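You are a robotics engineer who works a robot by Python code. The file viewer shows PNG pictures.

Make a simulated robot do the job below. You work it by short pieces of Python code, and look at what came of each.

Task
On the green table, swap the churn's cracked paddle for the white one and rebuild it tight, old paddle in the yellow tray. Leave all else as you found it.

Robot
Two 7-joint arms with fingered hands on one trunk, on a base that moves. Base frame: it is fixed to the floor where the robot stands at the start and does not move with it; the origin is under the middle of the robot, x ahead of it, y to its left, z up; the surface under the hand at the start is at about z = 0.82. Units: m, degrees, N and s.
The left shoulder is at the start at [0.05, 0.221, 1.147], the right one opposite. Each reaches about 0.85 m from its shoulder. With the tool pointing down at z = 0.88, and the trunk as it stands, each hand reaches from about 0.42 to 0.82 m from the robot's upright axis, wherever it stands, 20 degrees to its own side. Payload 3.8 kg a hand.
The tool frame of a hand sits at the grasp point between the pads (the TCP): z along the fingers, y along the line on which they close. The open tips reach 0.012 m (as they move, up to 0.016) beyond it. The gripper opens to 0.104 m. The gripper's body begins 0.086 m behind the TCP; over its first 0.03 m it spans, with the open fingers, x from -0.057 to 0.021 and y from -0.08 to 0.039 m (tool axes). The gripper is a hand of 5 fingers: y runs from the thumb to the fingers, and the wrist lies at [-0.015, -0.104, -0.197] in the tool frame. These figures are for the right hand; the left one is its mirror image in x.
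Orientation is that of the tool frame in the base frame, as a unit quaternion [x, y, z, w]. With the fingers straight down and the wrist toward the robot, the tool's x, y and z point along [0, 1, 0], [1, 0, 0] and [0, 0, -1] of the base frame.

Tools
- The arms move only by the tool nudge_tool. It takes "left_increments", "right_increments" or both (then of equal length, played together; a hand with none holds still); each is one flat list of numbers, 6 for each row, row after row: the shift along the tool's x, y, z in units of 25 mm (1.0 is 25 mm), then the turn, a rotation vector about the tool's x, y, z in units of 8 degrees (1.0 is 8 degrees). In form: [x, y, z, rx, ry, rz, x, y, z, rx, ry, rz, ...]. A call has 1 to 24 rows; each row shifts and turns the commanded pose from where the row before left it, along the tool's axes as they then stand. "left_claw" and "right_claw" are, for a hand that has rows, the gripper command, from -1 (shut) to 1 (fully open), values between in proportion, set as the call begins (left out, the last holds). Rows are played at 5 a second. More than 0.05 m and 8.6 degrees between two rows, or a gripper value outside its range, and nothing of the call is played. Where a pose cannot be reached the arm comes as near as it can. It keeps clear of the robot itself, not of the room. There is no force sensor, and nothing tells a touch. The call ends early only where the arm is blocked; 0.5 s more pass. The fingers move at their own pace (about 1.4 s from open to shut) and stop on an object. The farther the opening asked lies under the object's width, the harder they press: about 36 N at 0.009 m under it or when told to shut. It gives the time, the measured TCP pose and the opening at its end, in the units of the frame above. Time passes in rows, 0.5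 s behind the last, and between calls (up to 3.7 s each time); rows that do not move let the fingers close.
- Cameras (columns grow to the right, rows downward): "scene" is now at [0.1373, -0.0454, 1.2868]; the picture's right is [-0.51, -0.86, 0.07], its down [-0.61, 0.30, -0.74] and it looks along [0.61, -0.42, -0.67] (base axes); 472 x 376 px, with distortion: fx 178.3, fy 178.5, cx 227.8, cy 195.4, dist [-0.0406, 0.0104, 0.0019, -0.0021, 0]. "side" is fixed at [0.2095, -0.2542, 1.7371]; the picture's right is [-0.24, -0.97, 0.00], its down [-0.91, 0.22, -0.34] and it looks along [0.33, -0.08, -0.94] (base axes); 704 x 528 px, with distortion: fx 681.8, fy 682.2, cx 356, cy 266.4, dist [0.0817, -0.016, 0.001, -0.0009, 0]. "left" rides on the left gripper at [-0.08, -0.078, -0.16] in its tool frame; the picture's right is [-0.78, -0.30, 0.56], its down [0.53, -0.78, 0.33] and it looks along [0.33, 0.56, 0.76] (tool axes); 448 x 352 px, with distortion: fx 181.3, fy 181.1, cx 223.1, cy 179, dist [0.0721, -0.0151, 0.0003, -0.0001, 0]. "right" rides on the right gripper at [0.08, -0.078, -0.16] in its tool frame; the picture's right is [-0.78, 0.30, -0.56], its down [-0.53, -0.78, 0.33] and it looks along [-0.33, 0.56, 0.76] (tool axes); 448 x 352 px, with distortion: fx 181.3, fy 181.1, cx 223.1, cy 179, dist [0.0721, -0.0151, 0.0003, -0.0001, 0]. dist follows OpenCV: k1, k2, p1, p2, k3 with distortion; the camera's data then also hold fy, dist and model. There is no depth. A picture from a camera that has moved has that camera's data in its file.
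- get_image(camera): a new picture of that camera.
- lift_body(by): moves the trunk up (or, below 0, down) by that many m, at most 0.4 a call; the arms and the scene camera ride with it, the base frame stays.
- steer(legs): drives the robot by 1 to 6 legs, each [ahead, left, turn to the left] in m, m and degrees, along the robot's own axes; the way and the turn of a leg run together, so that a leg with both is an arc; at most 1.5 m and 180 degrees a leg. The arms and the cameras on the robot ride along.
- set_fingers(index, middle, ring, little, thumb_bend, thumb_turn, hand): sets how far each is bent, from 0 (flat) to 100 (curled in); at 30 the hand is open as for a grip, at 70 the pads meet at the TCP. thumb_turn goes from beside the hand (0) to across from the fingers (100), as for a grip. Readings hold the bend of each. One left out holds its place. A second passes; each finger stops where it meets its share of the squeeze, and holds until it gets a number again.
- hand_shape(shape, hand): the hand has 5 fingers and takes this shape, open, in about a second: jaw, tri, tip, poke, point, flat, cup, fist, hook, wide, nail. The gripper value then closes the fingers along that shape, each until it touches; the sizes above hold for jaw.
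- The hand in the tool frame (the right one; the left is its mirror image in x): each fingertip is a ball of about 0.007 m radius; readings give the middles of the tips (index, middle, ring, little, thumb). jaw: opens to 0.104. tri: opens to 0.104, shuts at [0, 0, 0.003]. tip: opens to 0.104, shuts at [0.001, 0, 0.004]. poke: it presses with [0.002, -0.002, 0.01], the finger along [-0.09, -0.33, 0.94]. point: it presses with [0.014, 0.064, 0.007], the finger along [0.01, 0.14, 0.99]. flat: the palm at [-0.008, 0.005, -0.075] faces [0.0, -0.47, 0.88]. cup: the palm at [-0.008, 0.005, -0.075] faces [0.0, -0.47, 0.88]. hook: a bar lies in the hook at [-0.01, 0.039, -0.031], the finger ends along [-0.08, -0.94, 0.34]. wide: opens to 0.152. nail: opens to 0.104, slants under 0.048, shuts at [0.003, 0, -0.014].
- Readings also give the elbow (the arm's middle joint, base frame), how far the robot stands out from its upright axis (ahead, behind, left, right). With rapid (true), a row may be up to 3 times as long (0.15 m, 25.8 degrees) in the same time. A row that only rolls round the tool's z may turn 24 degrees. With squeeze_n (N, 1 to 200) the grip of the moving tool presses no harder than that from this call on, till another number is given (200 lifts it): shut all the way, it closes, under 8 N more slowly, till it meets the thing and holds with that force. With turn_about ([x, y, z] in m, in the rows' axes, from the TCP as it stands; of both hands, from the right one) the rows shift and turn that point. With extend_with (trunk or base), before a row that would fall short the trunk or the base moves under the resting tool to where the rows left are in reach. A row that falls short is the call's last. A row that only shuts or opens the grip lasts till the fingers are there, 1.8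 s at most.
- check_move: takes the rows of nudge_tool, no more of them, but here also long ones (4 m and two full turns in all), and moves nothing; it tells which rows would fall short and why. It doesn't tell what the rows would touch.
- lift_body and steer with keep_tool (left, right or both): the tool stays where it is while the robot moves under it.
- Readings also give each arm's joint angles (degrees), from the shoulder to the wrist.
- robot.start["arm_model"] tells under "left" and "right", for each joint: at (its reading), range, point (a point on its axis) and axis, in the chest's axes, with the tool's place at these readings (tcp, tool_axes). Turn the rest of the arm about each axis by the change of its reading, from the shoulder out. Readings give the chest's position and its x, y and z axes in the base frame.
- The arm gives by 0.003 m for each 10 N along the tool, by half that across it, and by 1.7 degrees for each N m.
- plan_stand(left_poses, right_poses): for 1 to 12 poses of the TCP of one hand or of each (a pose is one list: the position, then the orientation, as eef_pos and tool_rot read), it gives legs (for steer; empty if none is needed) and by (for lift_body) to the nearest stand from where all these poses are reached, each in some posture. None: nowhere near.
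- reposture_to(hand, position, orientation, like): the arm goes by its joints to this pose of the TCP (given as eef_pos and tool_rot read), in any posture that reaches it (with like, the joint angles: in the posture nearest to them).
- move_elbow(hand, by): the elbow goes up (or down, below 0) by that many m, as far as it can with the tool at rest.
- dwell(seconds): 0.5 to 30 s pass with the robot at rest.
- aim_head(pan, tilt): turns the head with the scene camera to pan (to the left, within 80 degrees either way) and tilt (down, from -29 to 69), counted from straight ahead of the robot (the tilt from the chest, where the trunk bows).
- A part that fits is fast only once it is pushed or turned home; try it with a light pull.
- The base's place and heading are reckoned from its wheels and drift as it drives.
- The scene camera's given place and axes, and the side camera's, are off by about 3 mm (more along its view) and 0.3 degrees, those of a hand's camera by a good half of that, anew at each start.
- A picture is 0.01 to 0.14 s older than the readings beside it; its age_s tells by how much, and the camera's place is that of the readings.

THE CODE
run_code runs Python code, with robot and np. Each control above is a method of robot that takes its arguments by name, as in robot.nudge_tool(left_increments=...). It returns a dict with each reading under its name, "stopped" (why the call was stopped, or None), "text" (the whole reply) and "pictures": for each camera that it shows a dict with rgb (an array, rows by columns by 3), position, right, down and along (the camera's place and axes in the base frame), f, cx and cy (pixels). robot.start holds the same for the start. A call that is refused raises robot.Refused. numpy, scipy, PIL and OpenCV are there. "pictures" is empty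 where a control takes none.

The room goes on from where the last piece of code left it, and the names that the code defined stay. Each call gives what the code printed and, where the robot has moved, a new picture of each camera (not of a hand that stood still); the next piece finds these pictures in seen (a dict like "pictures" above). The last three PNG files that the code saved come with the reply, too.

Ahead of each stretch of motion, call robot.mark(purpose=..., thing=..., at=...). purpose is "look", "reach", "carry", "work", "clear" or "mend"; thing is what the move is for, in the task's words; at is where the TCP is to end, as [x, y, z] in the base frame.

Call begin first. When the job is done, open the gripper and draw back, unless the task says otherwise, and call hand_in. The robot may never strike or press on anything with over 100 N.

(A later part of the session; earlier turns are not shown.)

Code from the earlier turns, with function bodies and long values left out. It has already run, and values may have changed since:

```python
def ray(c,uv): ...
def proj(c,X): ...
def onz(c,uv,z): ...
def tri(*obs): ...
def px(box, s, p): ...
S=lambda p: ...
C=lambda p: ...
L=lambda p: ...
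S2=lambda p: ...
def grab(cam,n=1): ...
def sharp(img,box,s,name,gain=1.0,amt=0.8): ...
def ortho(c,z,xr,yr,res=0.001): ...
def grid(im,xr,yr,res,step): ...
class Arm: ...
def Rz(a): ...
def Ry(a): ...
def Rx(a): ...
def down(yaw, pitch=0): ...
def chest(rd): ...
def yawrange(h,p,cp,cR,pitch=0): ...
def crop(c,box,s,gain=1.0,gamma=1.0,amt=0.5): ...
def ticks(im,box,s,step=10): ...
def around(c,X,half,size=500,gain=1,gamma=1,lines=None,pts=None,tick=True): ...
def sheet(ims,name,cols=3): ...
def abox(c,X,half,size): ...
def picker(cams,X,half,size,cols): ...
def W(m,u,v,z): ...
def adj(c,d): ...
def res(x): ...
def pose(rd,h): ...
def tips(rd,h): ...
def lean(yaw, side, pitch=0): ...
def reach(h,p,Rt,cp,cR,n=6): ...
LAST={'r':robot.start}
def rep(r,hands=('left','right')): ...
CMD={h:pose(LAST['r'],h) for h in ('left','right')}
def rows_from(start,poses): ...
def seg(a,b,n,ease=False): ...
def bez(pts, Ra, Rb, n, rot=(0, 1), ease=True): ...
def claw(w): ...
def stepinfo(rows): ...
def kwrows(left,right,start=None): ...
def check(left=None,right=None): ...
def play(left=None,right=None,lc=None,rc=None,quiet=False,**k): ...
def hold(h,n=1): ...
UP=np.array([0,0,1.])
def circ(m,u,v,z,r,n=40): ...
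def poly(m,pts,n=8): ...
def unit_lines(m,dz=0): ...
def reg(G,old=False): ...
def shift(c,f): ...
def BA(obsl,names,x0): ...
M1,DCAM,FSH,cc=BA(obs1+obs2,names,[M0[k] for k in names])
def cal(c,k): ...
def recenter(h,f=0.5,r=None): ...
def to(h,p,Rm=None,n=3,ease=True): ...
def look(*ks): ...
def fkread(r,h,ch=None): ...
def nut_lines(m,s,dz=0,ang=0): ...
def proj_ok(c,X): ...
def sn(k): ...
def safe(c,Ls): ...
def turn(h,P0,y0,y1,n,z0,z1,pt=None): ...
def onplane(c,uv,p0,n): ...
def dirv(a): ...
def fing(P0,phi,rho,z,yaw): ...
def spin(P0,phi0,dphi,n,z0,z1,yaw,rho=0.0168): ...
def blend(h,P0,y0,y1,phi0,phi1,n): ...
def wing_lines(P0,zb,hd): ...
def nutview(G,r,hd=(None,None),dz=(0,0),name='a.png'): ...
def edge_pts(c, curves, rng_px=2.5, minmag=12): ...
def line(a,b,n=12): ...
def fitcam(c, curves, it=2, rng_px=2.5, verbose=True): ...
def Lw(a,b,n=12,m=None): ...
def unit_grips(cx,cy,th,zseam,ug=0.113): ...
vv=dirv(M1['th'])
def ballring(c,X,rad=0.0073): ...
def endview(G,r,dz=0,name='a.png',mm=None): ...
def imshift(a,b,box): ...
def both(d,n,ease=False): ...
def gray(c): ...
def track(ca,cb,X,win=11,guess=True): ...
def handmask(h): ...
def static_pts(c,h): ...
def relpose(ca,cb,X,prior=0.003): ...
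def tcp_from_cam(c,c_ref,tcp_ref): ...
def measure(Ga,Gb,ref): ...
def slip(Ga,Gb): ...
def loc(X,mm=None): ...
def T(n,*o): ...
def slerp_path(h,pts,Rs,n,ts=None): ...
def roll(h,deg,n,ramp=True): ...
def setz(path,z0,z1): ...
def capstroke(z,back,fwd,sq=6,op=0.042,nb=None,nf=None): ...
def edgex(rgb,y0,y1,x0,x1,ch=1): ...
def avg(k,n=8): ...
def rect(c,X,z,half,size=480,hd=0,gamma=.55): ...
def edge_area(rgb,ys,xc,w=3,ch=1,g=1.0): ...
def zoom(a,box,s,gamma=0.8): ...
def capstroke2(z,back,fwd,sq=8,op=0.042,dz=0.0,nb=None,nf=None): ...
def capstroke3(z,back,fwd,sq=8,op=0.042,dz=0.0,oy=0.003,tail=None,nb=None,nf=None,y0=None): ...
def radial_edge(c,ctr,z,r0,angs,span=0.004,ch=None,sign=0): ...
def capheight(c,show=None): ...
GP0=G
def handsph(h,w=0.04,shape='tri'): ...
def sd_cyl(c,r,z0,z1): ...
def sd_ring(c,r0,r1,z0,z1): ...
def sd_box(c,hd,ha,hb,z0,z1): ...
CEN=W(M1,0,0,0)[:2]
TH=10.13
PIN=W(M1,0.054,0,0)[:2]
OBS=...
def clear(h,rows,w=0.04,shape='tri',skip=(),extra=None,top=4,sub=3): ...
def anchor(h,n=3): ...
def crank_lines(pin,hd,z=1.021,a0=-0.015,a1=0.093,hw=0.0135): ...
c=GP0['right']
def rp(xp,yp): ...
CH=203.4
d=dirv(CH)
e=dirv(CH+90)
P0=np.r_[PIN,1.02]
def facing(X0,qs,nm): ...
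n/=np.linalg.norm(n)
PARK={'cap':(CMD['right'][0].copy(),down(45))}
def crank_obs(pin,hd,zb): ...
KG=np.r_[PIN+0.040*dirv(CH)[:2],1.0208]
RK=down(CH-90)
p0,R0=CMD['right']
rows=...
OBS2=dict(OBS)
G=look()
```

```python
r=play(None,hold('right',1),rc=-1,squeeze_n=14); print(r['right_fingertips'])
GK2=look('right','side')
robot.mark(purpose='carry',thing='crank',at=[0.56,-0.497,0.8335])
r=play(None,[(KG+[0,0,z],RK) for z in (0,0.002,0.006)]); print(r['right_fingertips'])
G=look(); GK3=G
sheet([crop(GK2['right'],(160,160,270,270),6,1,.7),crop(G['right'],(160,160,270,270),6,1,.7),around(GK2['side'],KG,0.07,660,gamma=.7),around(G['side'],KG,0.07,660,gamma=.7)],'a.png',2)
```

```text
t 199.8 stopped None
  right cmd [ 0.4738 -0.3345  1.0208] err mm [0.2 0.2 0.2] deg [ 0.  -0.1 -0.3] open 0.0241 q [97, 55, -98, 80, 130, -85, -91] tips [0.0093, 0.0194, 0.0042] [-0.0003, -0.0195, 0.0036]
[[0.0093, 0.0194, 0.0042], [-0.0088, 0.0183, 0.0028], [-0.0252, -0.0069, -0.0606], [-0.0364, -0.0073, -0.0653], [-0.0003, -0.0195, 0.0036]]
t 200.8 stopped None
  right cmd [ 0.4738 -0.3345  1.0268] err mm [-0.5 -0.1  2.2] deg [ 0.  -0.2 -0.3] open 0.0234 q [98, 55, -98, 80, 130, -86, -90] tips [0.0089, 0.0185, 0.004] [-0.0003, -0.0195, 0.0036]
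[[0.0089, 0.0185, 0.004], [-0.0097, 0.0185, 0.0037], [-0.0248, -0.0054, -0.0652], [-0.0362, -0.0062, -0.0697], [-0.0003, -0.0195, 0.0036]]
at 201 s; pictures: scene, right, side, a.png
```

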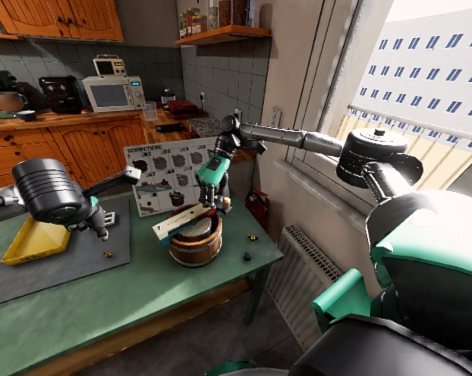

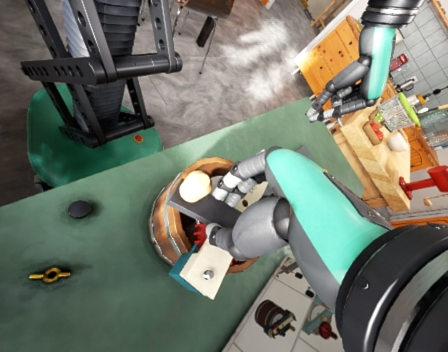

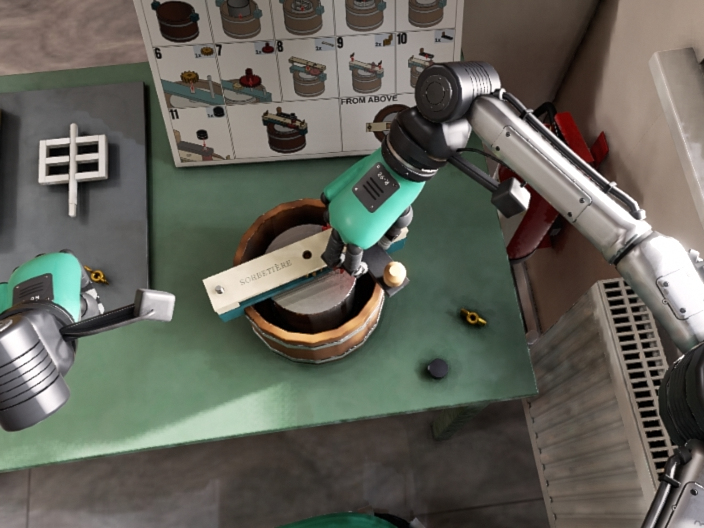

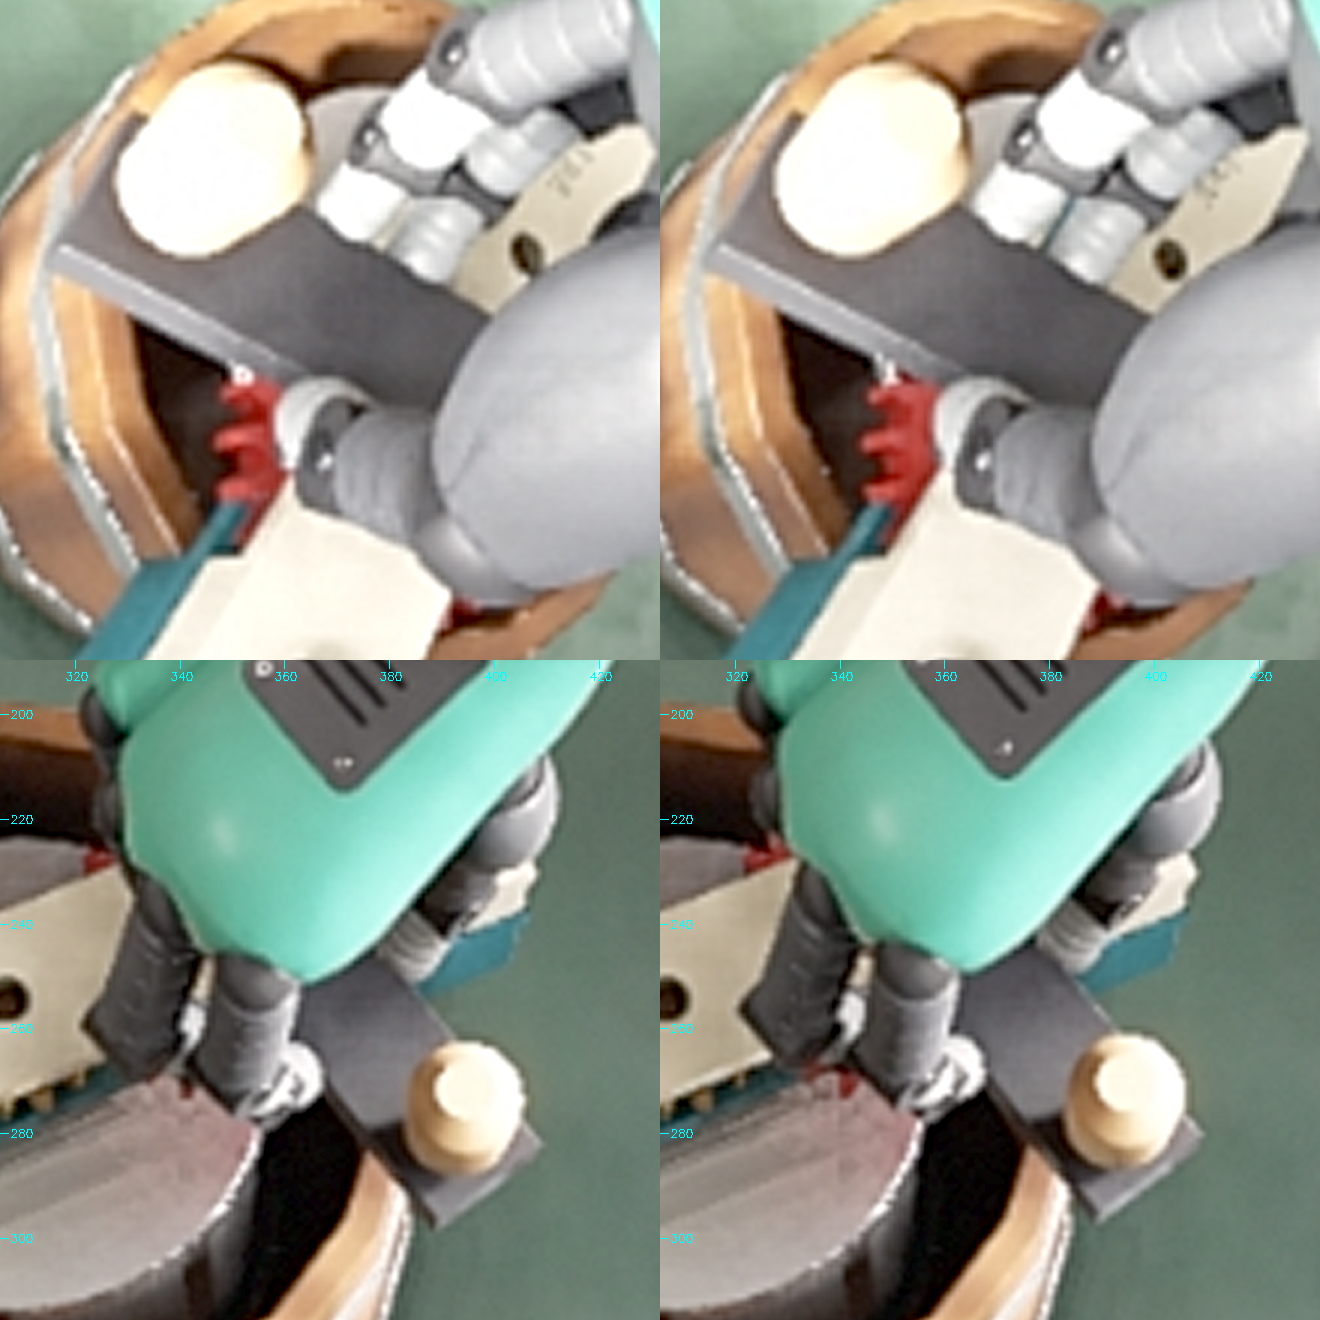

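```python
def boxpts(x0,x1,y0,y1,z0,z1,r=0.004):
    g=lambda a_,b_:np.linspace(a_+r,b_-r,max(2,int((b_-a_)/0.01)+1)) if b_-a_>2*r else np.array([(a_+b_)/2])
    P_=np.array([(x,y,z) for x in g(x0,x1) for y in g(y0,y1) for z in g(z0,z1)]); return P_,np.full(len(P_),r)
def cat(*L_): return np.concatenate([l[0] for l in L_]),np.concatenate([l[1] for l in L_])
LCR=cat(boxpts(-0.0535,0.053,-0.0135,0.0135,0.001,0.013),boxpts(0.031,0.055,-0.012,0.012,-0.036,0,0.011))
KP=np.array([0.56,-0.497,0.8335])
p0,R0=CMD['right']
Rr=[(KG+[0,0,z],RK) for z in (0.012,0.021,0.033)]+bez([KG+[0,0,0.033],KG+[0,0,0.075],[0.54,-0.53,1.14],KP+[0,-0.005,0.12],KP+[0,0,0.012]],RK,down(90),13,rot=(0.1,0.8))
clear('right',Rr[2:],0.027,skip=('crank','knob'),extra=LCR)
anchor('left',1)
VG=W(M1,-0.002,0,0.991); RV=down(TH)
p0,R0=CMD['left']
Ll=[(p0,R0)]*7+bez([p0,p0+[0.01,-0.12,0.02],VG+[0,0.01,0.07],VG+[0,0,0.012]],R0,RV,9)
clear('left',Ll+[(VG,RV)],0.062,skip=('crank','knob'),top=6)
r=check(Ll,Rr)
```

```text
right clear: [('pin', 10, 'LOAD', 0.0), ('hub', 20, 'LOAD', 0.0), ('cover', 50, 'LOAD', 0.0), ('studR', 56, 'LOAD', 0.0)]
left anchored by [-1.7  2.5  0.6] [-0.16 -0.01 -0.18]
left clear: [('cover', 10, 'thumb', 16.0), ('gear', 15, 'finger', 16.0), ('bridge', 19, 'finger', 16.0), ('can', 35, 'finger', 16.0), ('hub', 41, 'finger', 15.0), ('pin', 49, 'finger', 15.0)]
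{'left_increments': (16, np.float64(38.9), np.float64(0.0)), 'right_increments': (16, np.float64(40.8), np.float64(2.6))}
right hand would fall short: row 14, 15, 16 (row 14: the arm is stretched; short by 0.033 m and 1.0 degrees; the last pose is in reach with the trunk moved by -0.15 m; with extend_with the robot looks for a place from which the rows are in reach)
left fingertips at the last pose, as now bent (base frame): [[0.507, -0.266, 0.998], [0.498, -0.257, 1.061], [0.494, -0.241, 1.067], [0.491, -0.23, 1.073], [0.497, -0.264, 0.999]]
right fingertips at the last pose, as now bent (base frame): [[0.552, -0.479, 0.842], [0.57, -0.478, 0.842], [0.586, -0.502, 0.911], [0.598, -0.503, 0.916], [0.561, -0.516, 0.843]]
at 201 s; pictures: scene, side
```

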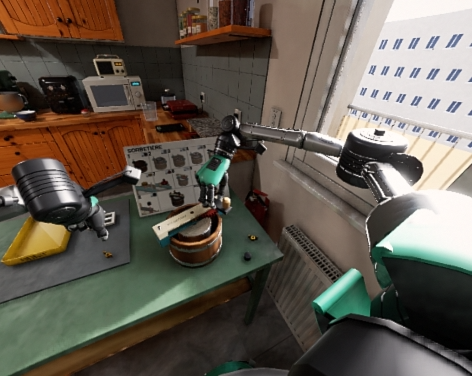

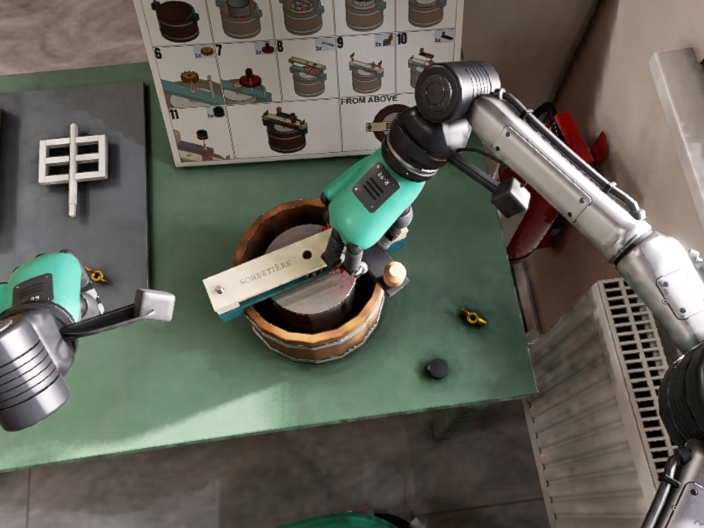

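```python
KP=np.array([0.538,-0.487,0.8335]); RKP=down(52)
Rr=[(KG+[0,0,z],RK) for z in (0.012,0.021,0.033)]+bez([KG+[0,0,0.033],KG+[0,0,0.075],[0.52,-0.52,1.14],KP+[0,-0.005,0.12],KP+[0,0,0.012]],RK,RKP,13,rot=(0.1,0.8))
clear('right',Rr[2:],0.027,skip=('crank','knob'),extra=LCR,top=6)
clear('right',Rr[8:],0.045,skip=('crank','knob'),extra=LCR,top=6)
r=check(None,Rr+[(KP,RKP),(np.array([0.56,-0.46,0.9]),down(52)),(np.array([0.615,-0.428,0.852]),down(55))])
OBS2=dict(OBS)
OBS['crank'],OBS['knob']=crank_obs(KP[:2]-0.04*dirv(142)[:2],142,0.8205)
clear('right',[(np.array([0.615,-0.428,z]),down(55)) for z in (0.97,0.852)],0.045,skip=('cover','gear','hub'))
clear('right',[(np.array([0.419,-0.469,z]),down(45)) for z in (0.97,0.8355)],0.055,'tip',skip=('nutR',))
OBS.update(OBS2)
```

```text
right clear: [('pin', 10, 'LOAD', 0.0), ('hub', 20, 'LOAD', 0.0), ('cover', 50, 'LOAD', 0.0), ('nutR', 53, 'LOAD', 12.7), ('studR', 56, 'LOAD', 0.0), ('bridge', 60, 'finger', 10.3)]
right clear: [('nutR', 53, 'LOAD', 6.7), ('cover', 53, 'finger', 3.3), ('bridge', 57, 'finger', 4.3), ('lugR', 57, 'finger', 4.3), ('studR', 64, 'finger', 1.3), ('gear', 85, 'finger', 3.7)]
{'right_increments': (19, np.float64(79.7), np.float64(6.7))}
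every row is in reach
right fingertips at the last pose, as now bent (base frame): [[0.619, -0.408, 0.849], [0.634, -0.417, 0.849], [0.633, -0.446, 0.918], [0.642, -0.454, 0.923], [0.605, -0.443, 0.85]]
right clear: [('crank', 46, 'thumb', 1.0), ('studR', 53, 'camera', 1.0), ('bridge', 53, 'camera', 1.0), ('board', 54, 'curled', 1.0)]
right clear: [('knob', 26, 'curled', 1.0), ('crank', 43, 'finger', 1.0), ('cover', 57, 'finger', 0.3), ('bridge', 57, 'finger', 0.3)]
at 201 s; pictures: scene, side
```

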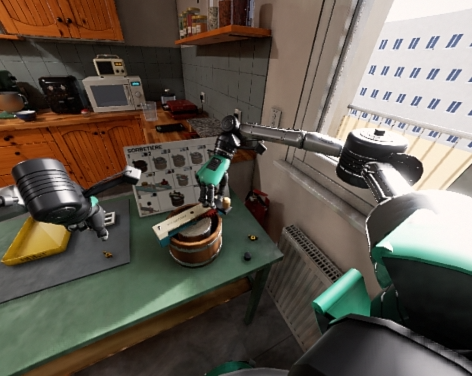

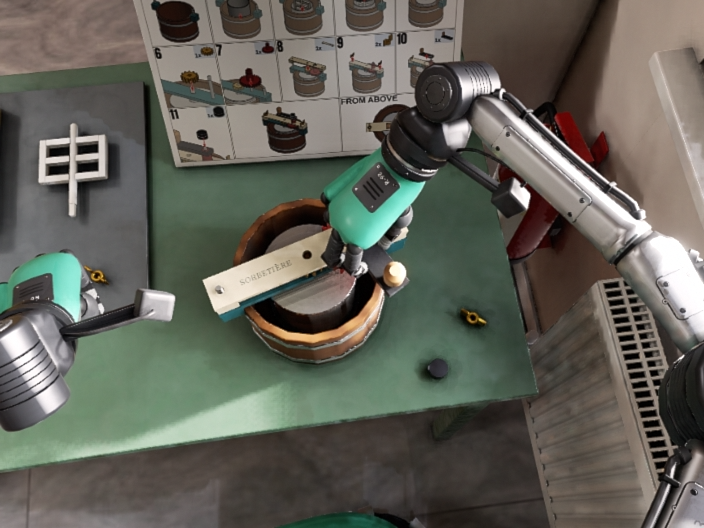

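```python
r=robot.hand_shape(shape='tri',hand='left'); LAST['r']=r
robot.mark(purpose='carry',thing='crank',at=KP.tolist())
r=play(Ll,Rr,lc=claw(0.062))
G=look(); GK4=G
def cover_lines(dz=0,du=0,dv=0):
    return [np.array([W(M1,a_+du,b_+dv,0.9913+dz) for a_,b_ in ((-.122,-.019),(.122,-.019),(.122,.019),(-.122,.019),(-.122,-.019))])]
sheet([around(G['left'],VG,0.09,640,gamma=.8,lines=cover_lines()),around(G['right'],KP,0.08,640,gamma=.7)],'a.png',2)
```

```text
t 206.0 stopped None
  left cmd [ 0.5006 -0.2634  1.003 ] err mm [ 0.4 -0.5 -0.5] deg [0.2 0.1 0.4] open 0.0628 q [90, -9, -91, 70, 50, -89, 91] tips [-0.0091, 0.0383, 0.0046] [0.0003, -0.0396, 0.0032]
  right cmd [ 0.538  -0.487   0.8455] err mm [0.3 1.6 2. ] deg [-0.2 -0.2  0.1] open 0.0232 q [79, 61, -103, 64, 135, -46, -74] tips [0.0089, 0.0185, 0.004] [-0.0003, -0.0195, 0.0036]
at 206 s; pictures: scene, right, left, side, a.png
```

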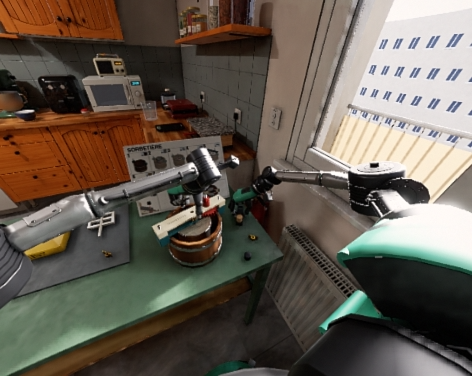

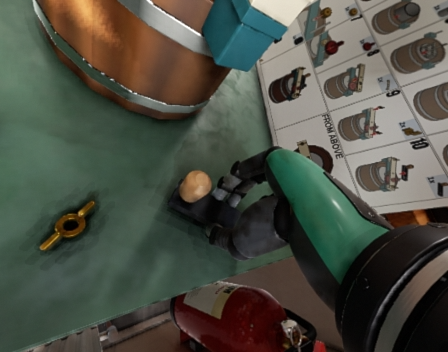

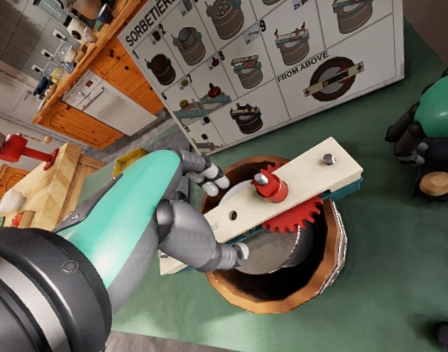

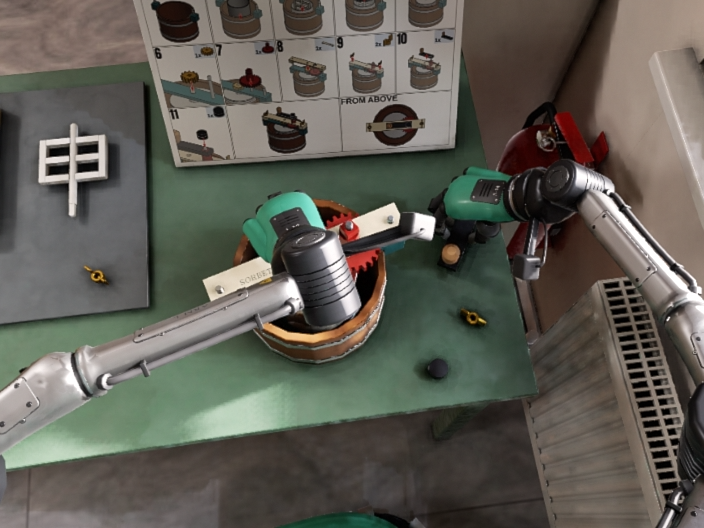

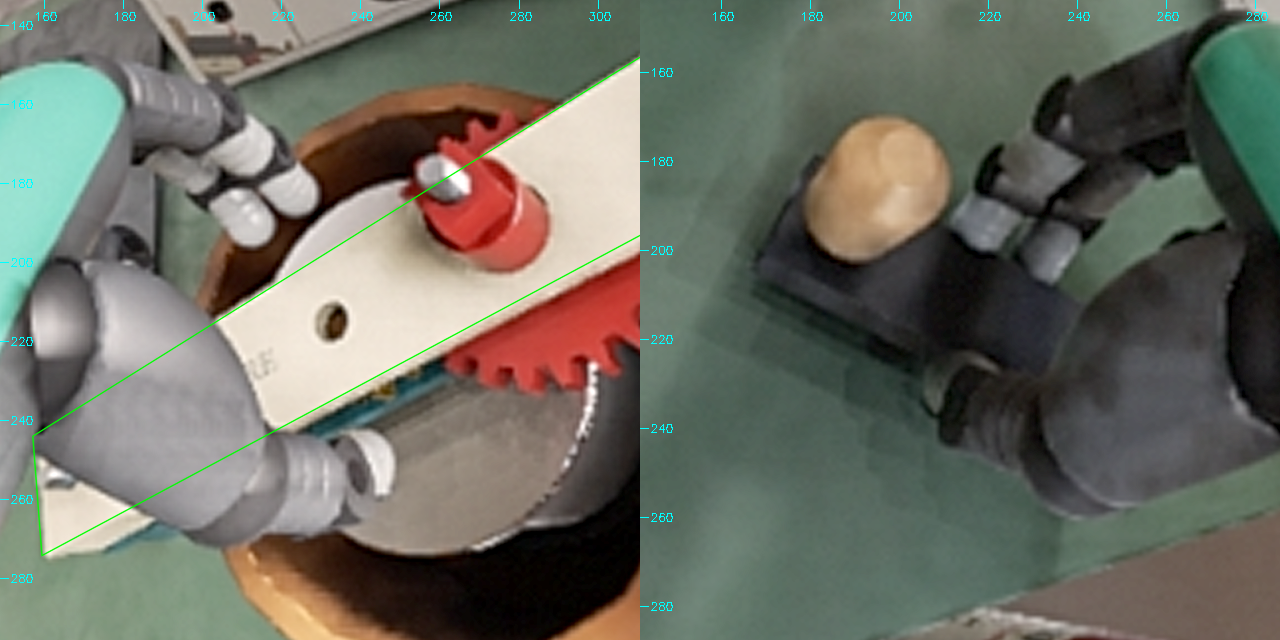

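```python
r=play(to('left',VG,None,3),to('right',KP+[0,0,-0.0012],None,3))
PARK['crank']=(pose(r,'right')[0],RKP); GK5=look('right','left')
robot.mark(purpose='reach',thing='cover',at=VG.tolist())
r=play(hold('left',1),hold('right',1),lc=-1,rc=claw(0.048),squeeze_n=17); print(r['left_fingertips'],r['right_fingertips'])
G=look(); GV0=G
sheet([around(G['left'],VG,0.09,640,gamma=.8,lines=cover_lines()),around(G['right'],KP,0.08,640,gamma=.7),around(GK5['right'],KP,0.08,640,gamma=.7)],'a.png',3)
```

```text
t 207.8 stopped None
  left cmd [ 0.5006 -0.2634  0.991 ] err mm [ 1.8  0.  -0.2] deg [0.2 0.1 0.4] open 0.0628 q [88, -9, -92, 70, 49, -88, 92] tips [-0.0091, 0.0383, 0.0046] [0.0003, -0.0396, 0.0032]
  right cmd [ 0.538  -0.487   0.8323] err mm [0.5 1.5 1.3] deg [-0.1 -0.1  0.1] open 0.0232 q [77, 60, -102, 62, 136, -45, -76] tips [0.0089, 0.0185, 0.004] [-0.0003, -0.0195, 0.0036]
t 209.7 stopped None
  left cmd [ 0.5006 -0.2634  0.991 ] err mm [ 2.   0.2 -0.6] deg [0.2 0.1 0.4] open 0.0332 q [88, -9, -92, 70, 49, -88, 92] tips [-0.0091, 0.0215, 0.0045] [0.0004, -0.0268, 0.0029]
  right cmd [ 0.538  -0.487   0.8323] err mm [0.8 1.4 0.9] deg [-0.2 -0.2  0.1] open 0.0476 q [77, 60, -102, 61, 136, -45, -76] tips [0.0091, 0.0311, 0.0039] [0.0002, -0.0322, 0.0036]
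[[-0.0091, 0.0215, 0.0045], [0.0086, 0.0219, 0.004], [0.0247, -0.0068, -0.0592], [0.0361, -0.0072, -0.0659], [0.0004, -0.0268, 0.0029]] [[0.0091, 0.0311, 0.0039], [-0.0088, 0.0308, 0.0046], [-0.0245, -0.0066, -0.0557], [-0.0365, -0.007, -0.0623], [0.0002, -0.0322, 0.0036]]
at 210 s; pictures: scene, right, left, side, a.png
```

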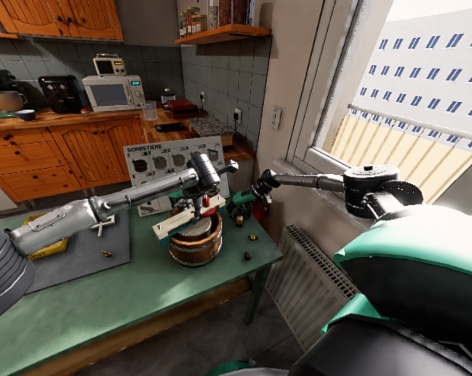

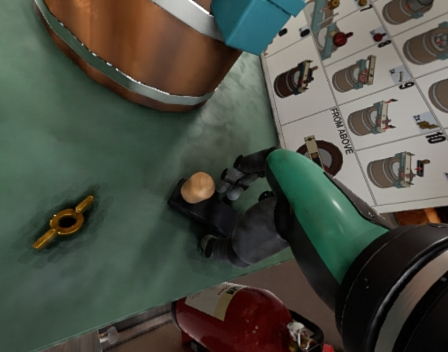

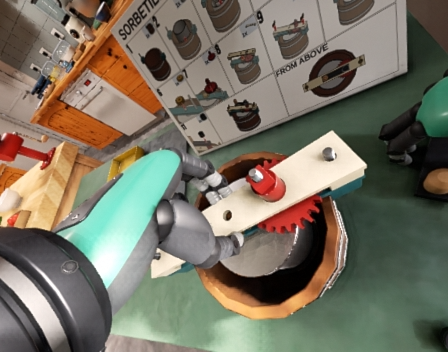

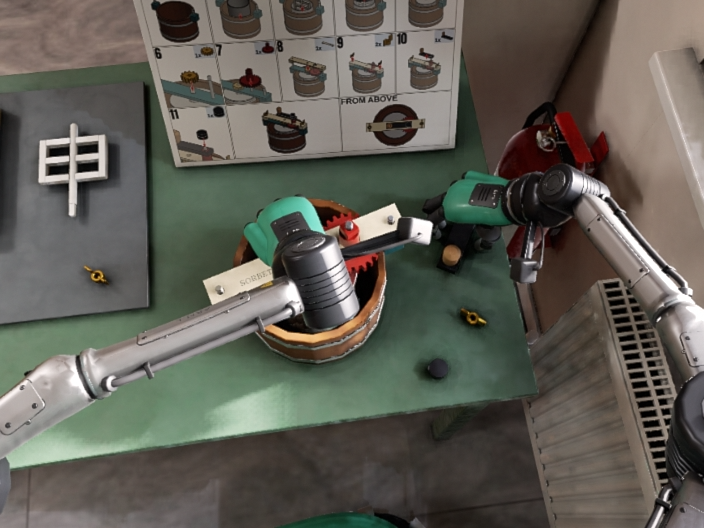

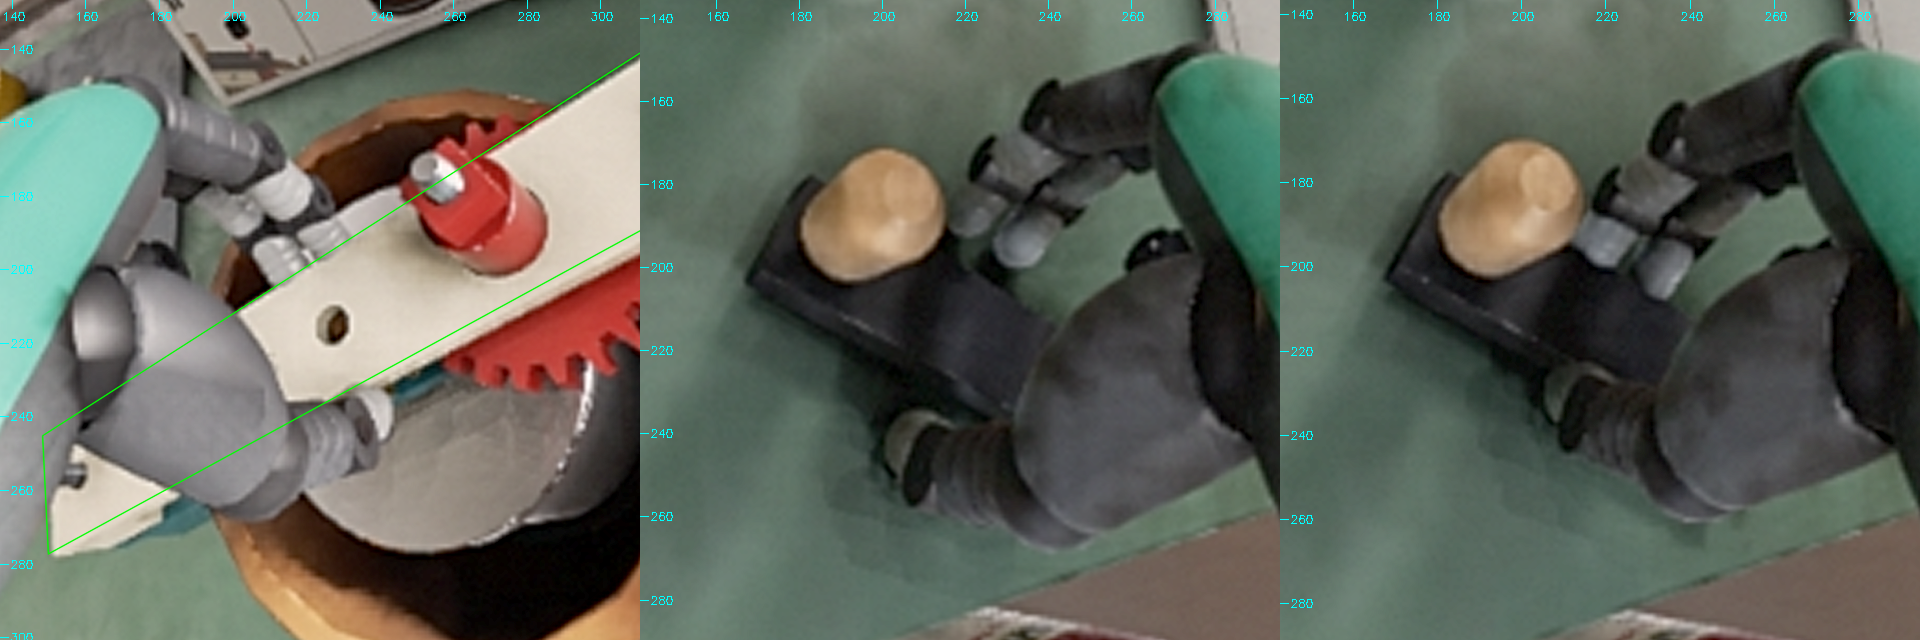

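```python
OBS['crank'],OBS['knob']=crank_obs(KP[:2]-0.04*dirv(142)[:2],142,0.8205)
VP=np.array([0.42,0.18,0.8439])
robot.mark(purpose='carry',thing='cover',at=VP.tolist())
p0=CMD['right'][0]
r=play([(VG+[0,0,z],RV) for z in (0,0.002,0.006,0.011)],[(p0+[0,-0.002*z/0.05,z],RKP) for z in (0.006,0.022,0.045,0.06)])
print(r['left_fingertips'])
G=look(); GV1=G
sheet([crop(GV0['left'],(140,110,380,290),4,1,.8),crop(G['left'],(140,110,380,290),4,1,.8),around(GV0['scene'],VG,0.14,720,gamma=.7),around(G['scene'],VG,0.14,720,gamma=.7)],'a.png',2)
```

```text
t 211.0 stopped None
  left cmd [ 0.5006 -0.2634  1.002 ] err mm [ 2.2 -0.9 -2.8] deg [0.2 0.1 0.4] open 0.0315 q [89, -9, -91, 70, 49, -89, 91] tips [-0.0091, 0.0215, 0.0045] [0.0004, -0.0268, 0.0029]
  right cmd [ 0.538  -0.4894  0.8923] err mm [ 2.3 -0.3  1.7] deg [-0.2 -0.2  0.1] open 0.0476 q [86, 64, -104, 68, 132, -49, -69] tips [0.0091, 0.0311, 0.0039] [0.0002, -0.0322, 0.0036]
[[-0.0091, 0.0215, 0.0045], [0.0086, 0.0219, 0.004], [0.0245, -0.0042, -0.0663], [0.0366, -0.0054, -0.0708], [0.0004, -0.0268, 0.0029]]
at 211 s; pictures: scene, right, left, side, a.png
```

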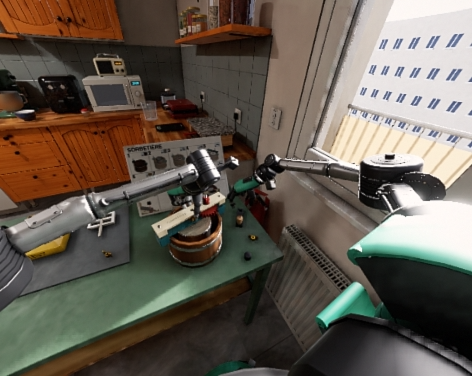

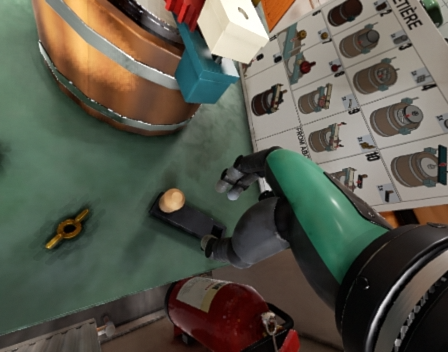

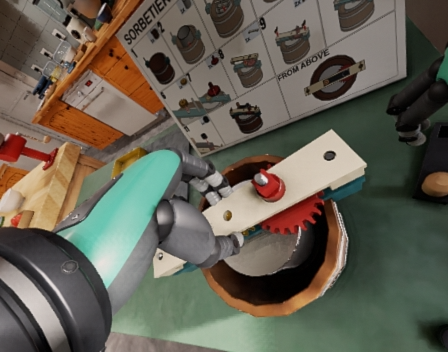

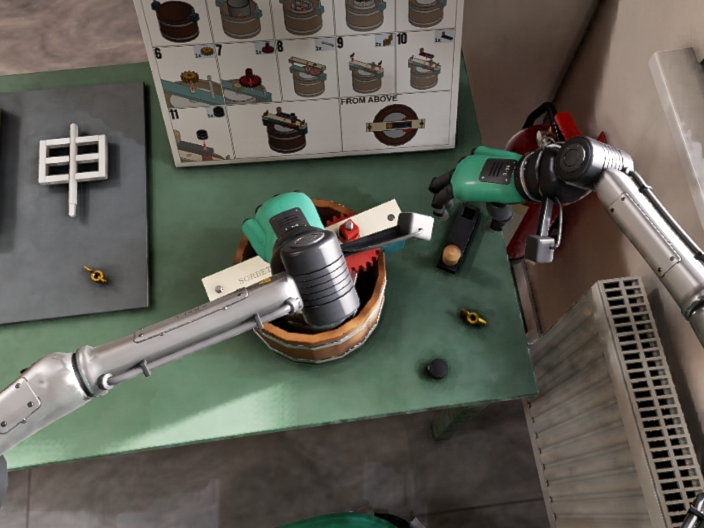

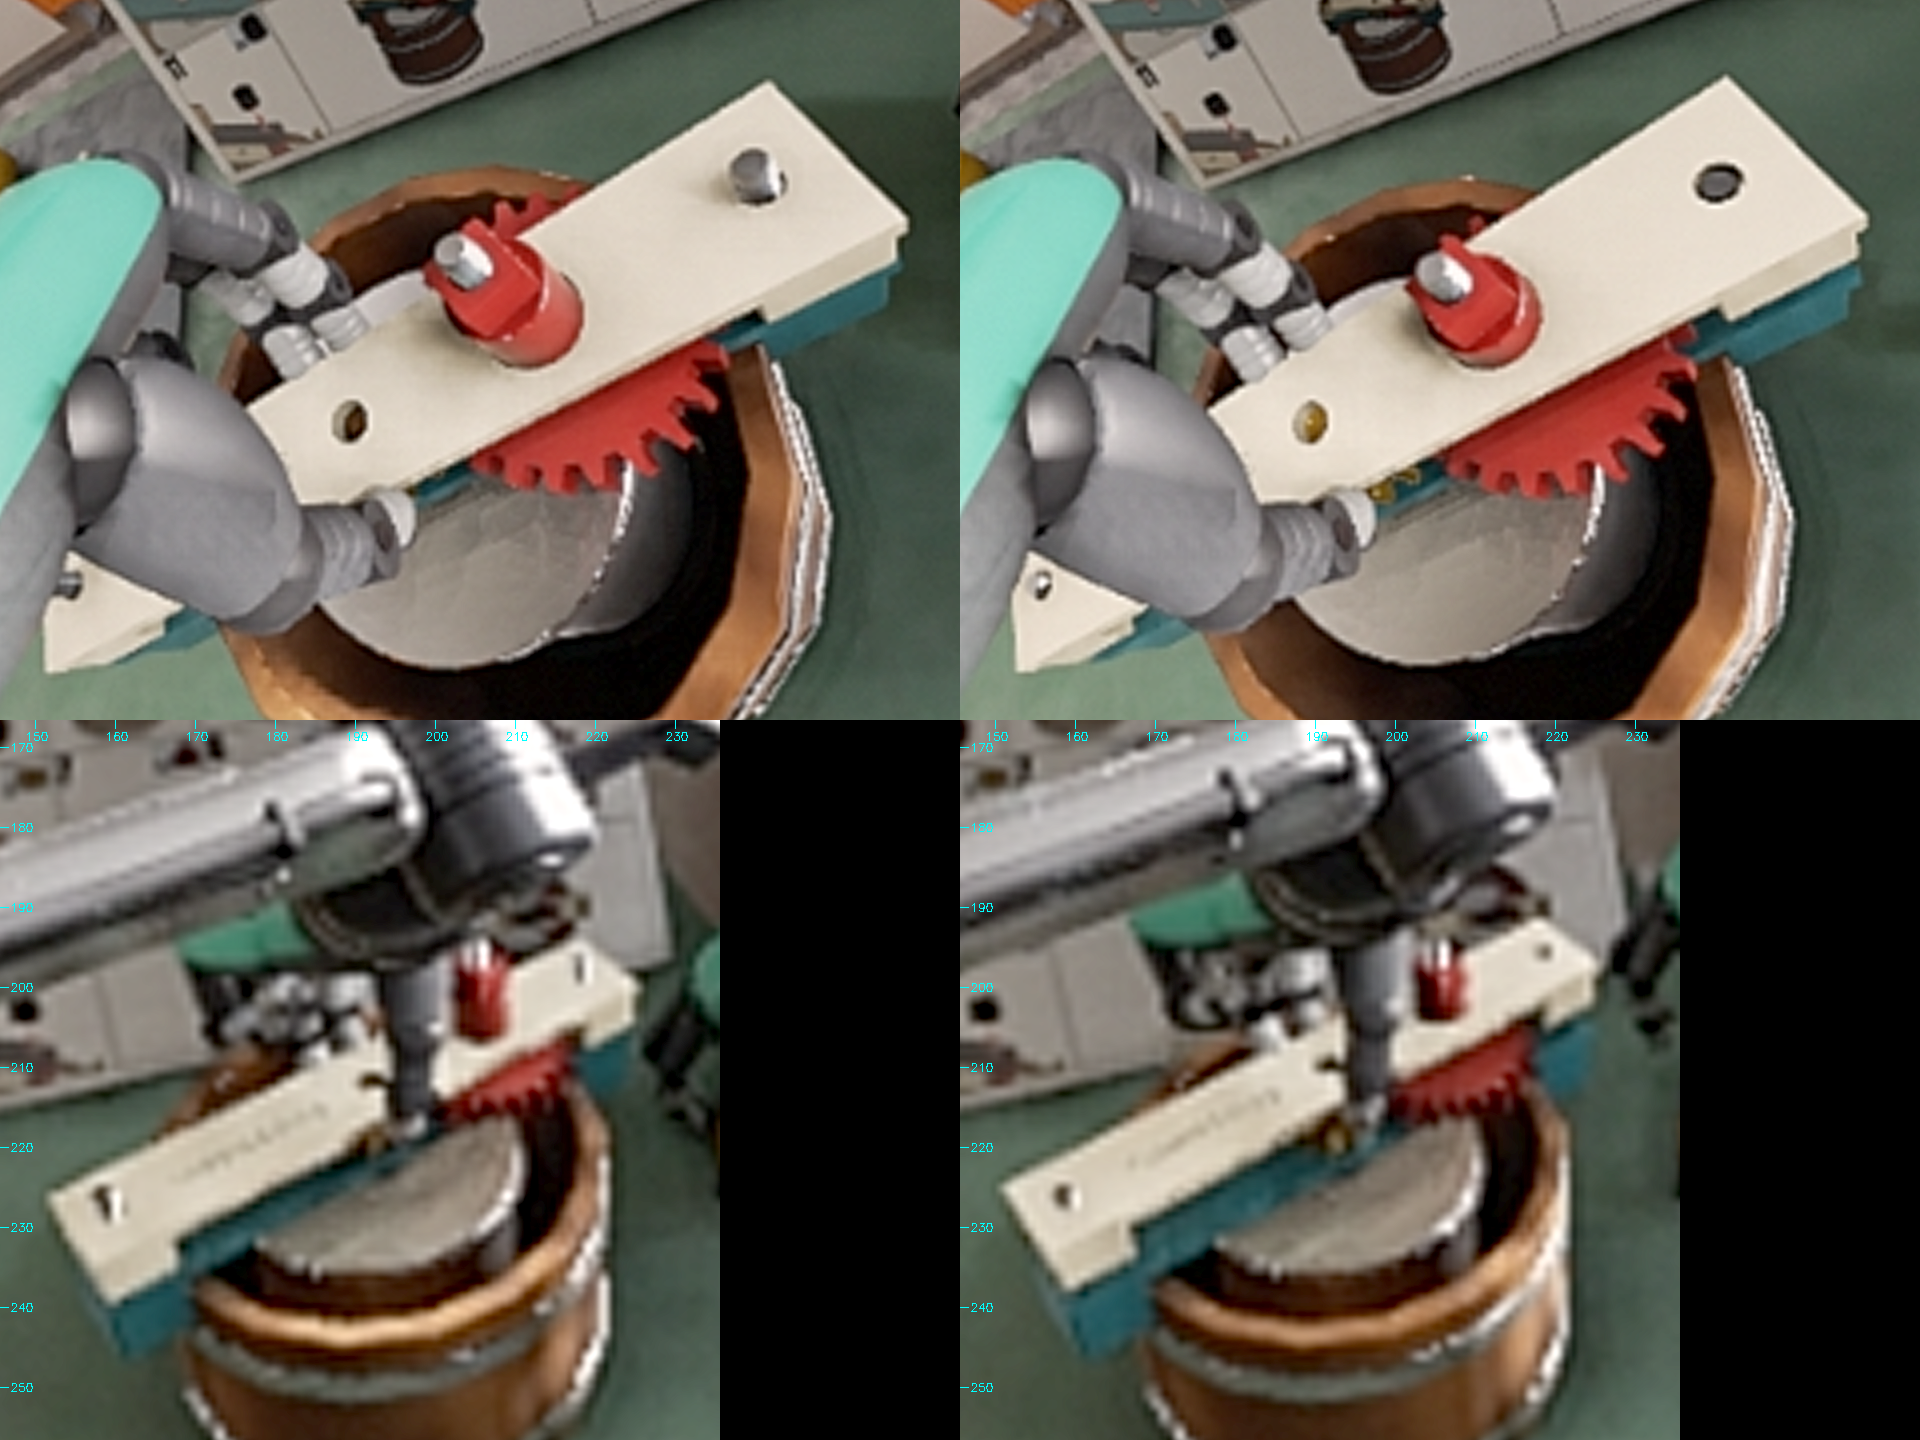

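```python
r=play([(VG+[0,0,z],RV) for z in (0.017,0.025,0.034,0.045,0.057,0.068)],None)
print(r['left_fingertips'])
G=look(); GV2=G
sheet([crop(G['left'],(140,110,380,290),4,1,.8),around(G['scene'],VG+[0,0,0.02],0.14,720,gamma=.7),crop(G['right'],(130,0,330,130),5,1,.8)],'a.png',2)
```

```text
t 212.7 stopped None
  left cmd [ 0.5006 -0.2634  1.059 ] err mm [ 1.6 -1.8 -1. ] deg [0.2 0.1 0.4] open 0.0313 q [95, -9, -87, 71, 54, -93, 88] tips [-0.0091, 0.0215, 0.0045] [0.0004, -0.0268, 0.0029]
[[-0.0091, 0.0215, 0.0045], [0.0086, 0.0219, 0.004], [0.0245, -0.0042, -0.0663], [0.0366, -0.0054, -0.0708], [0.0004, -0.0268, 0.0029]]
at 213 s; pictures: scene, left, side, a.png
```

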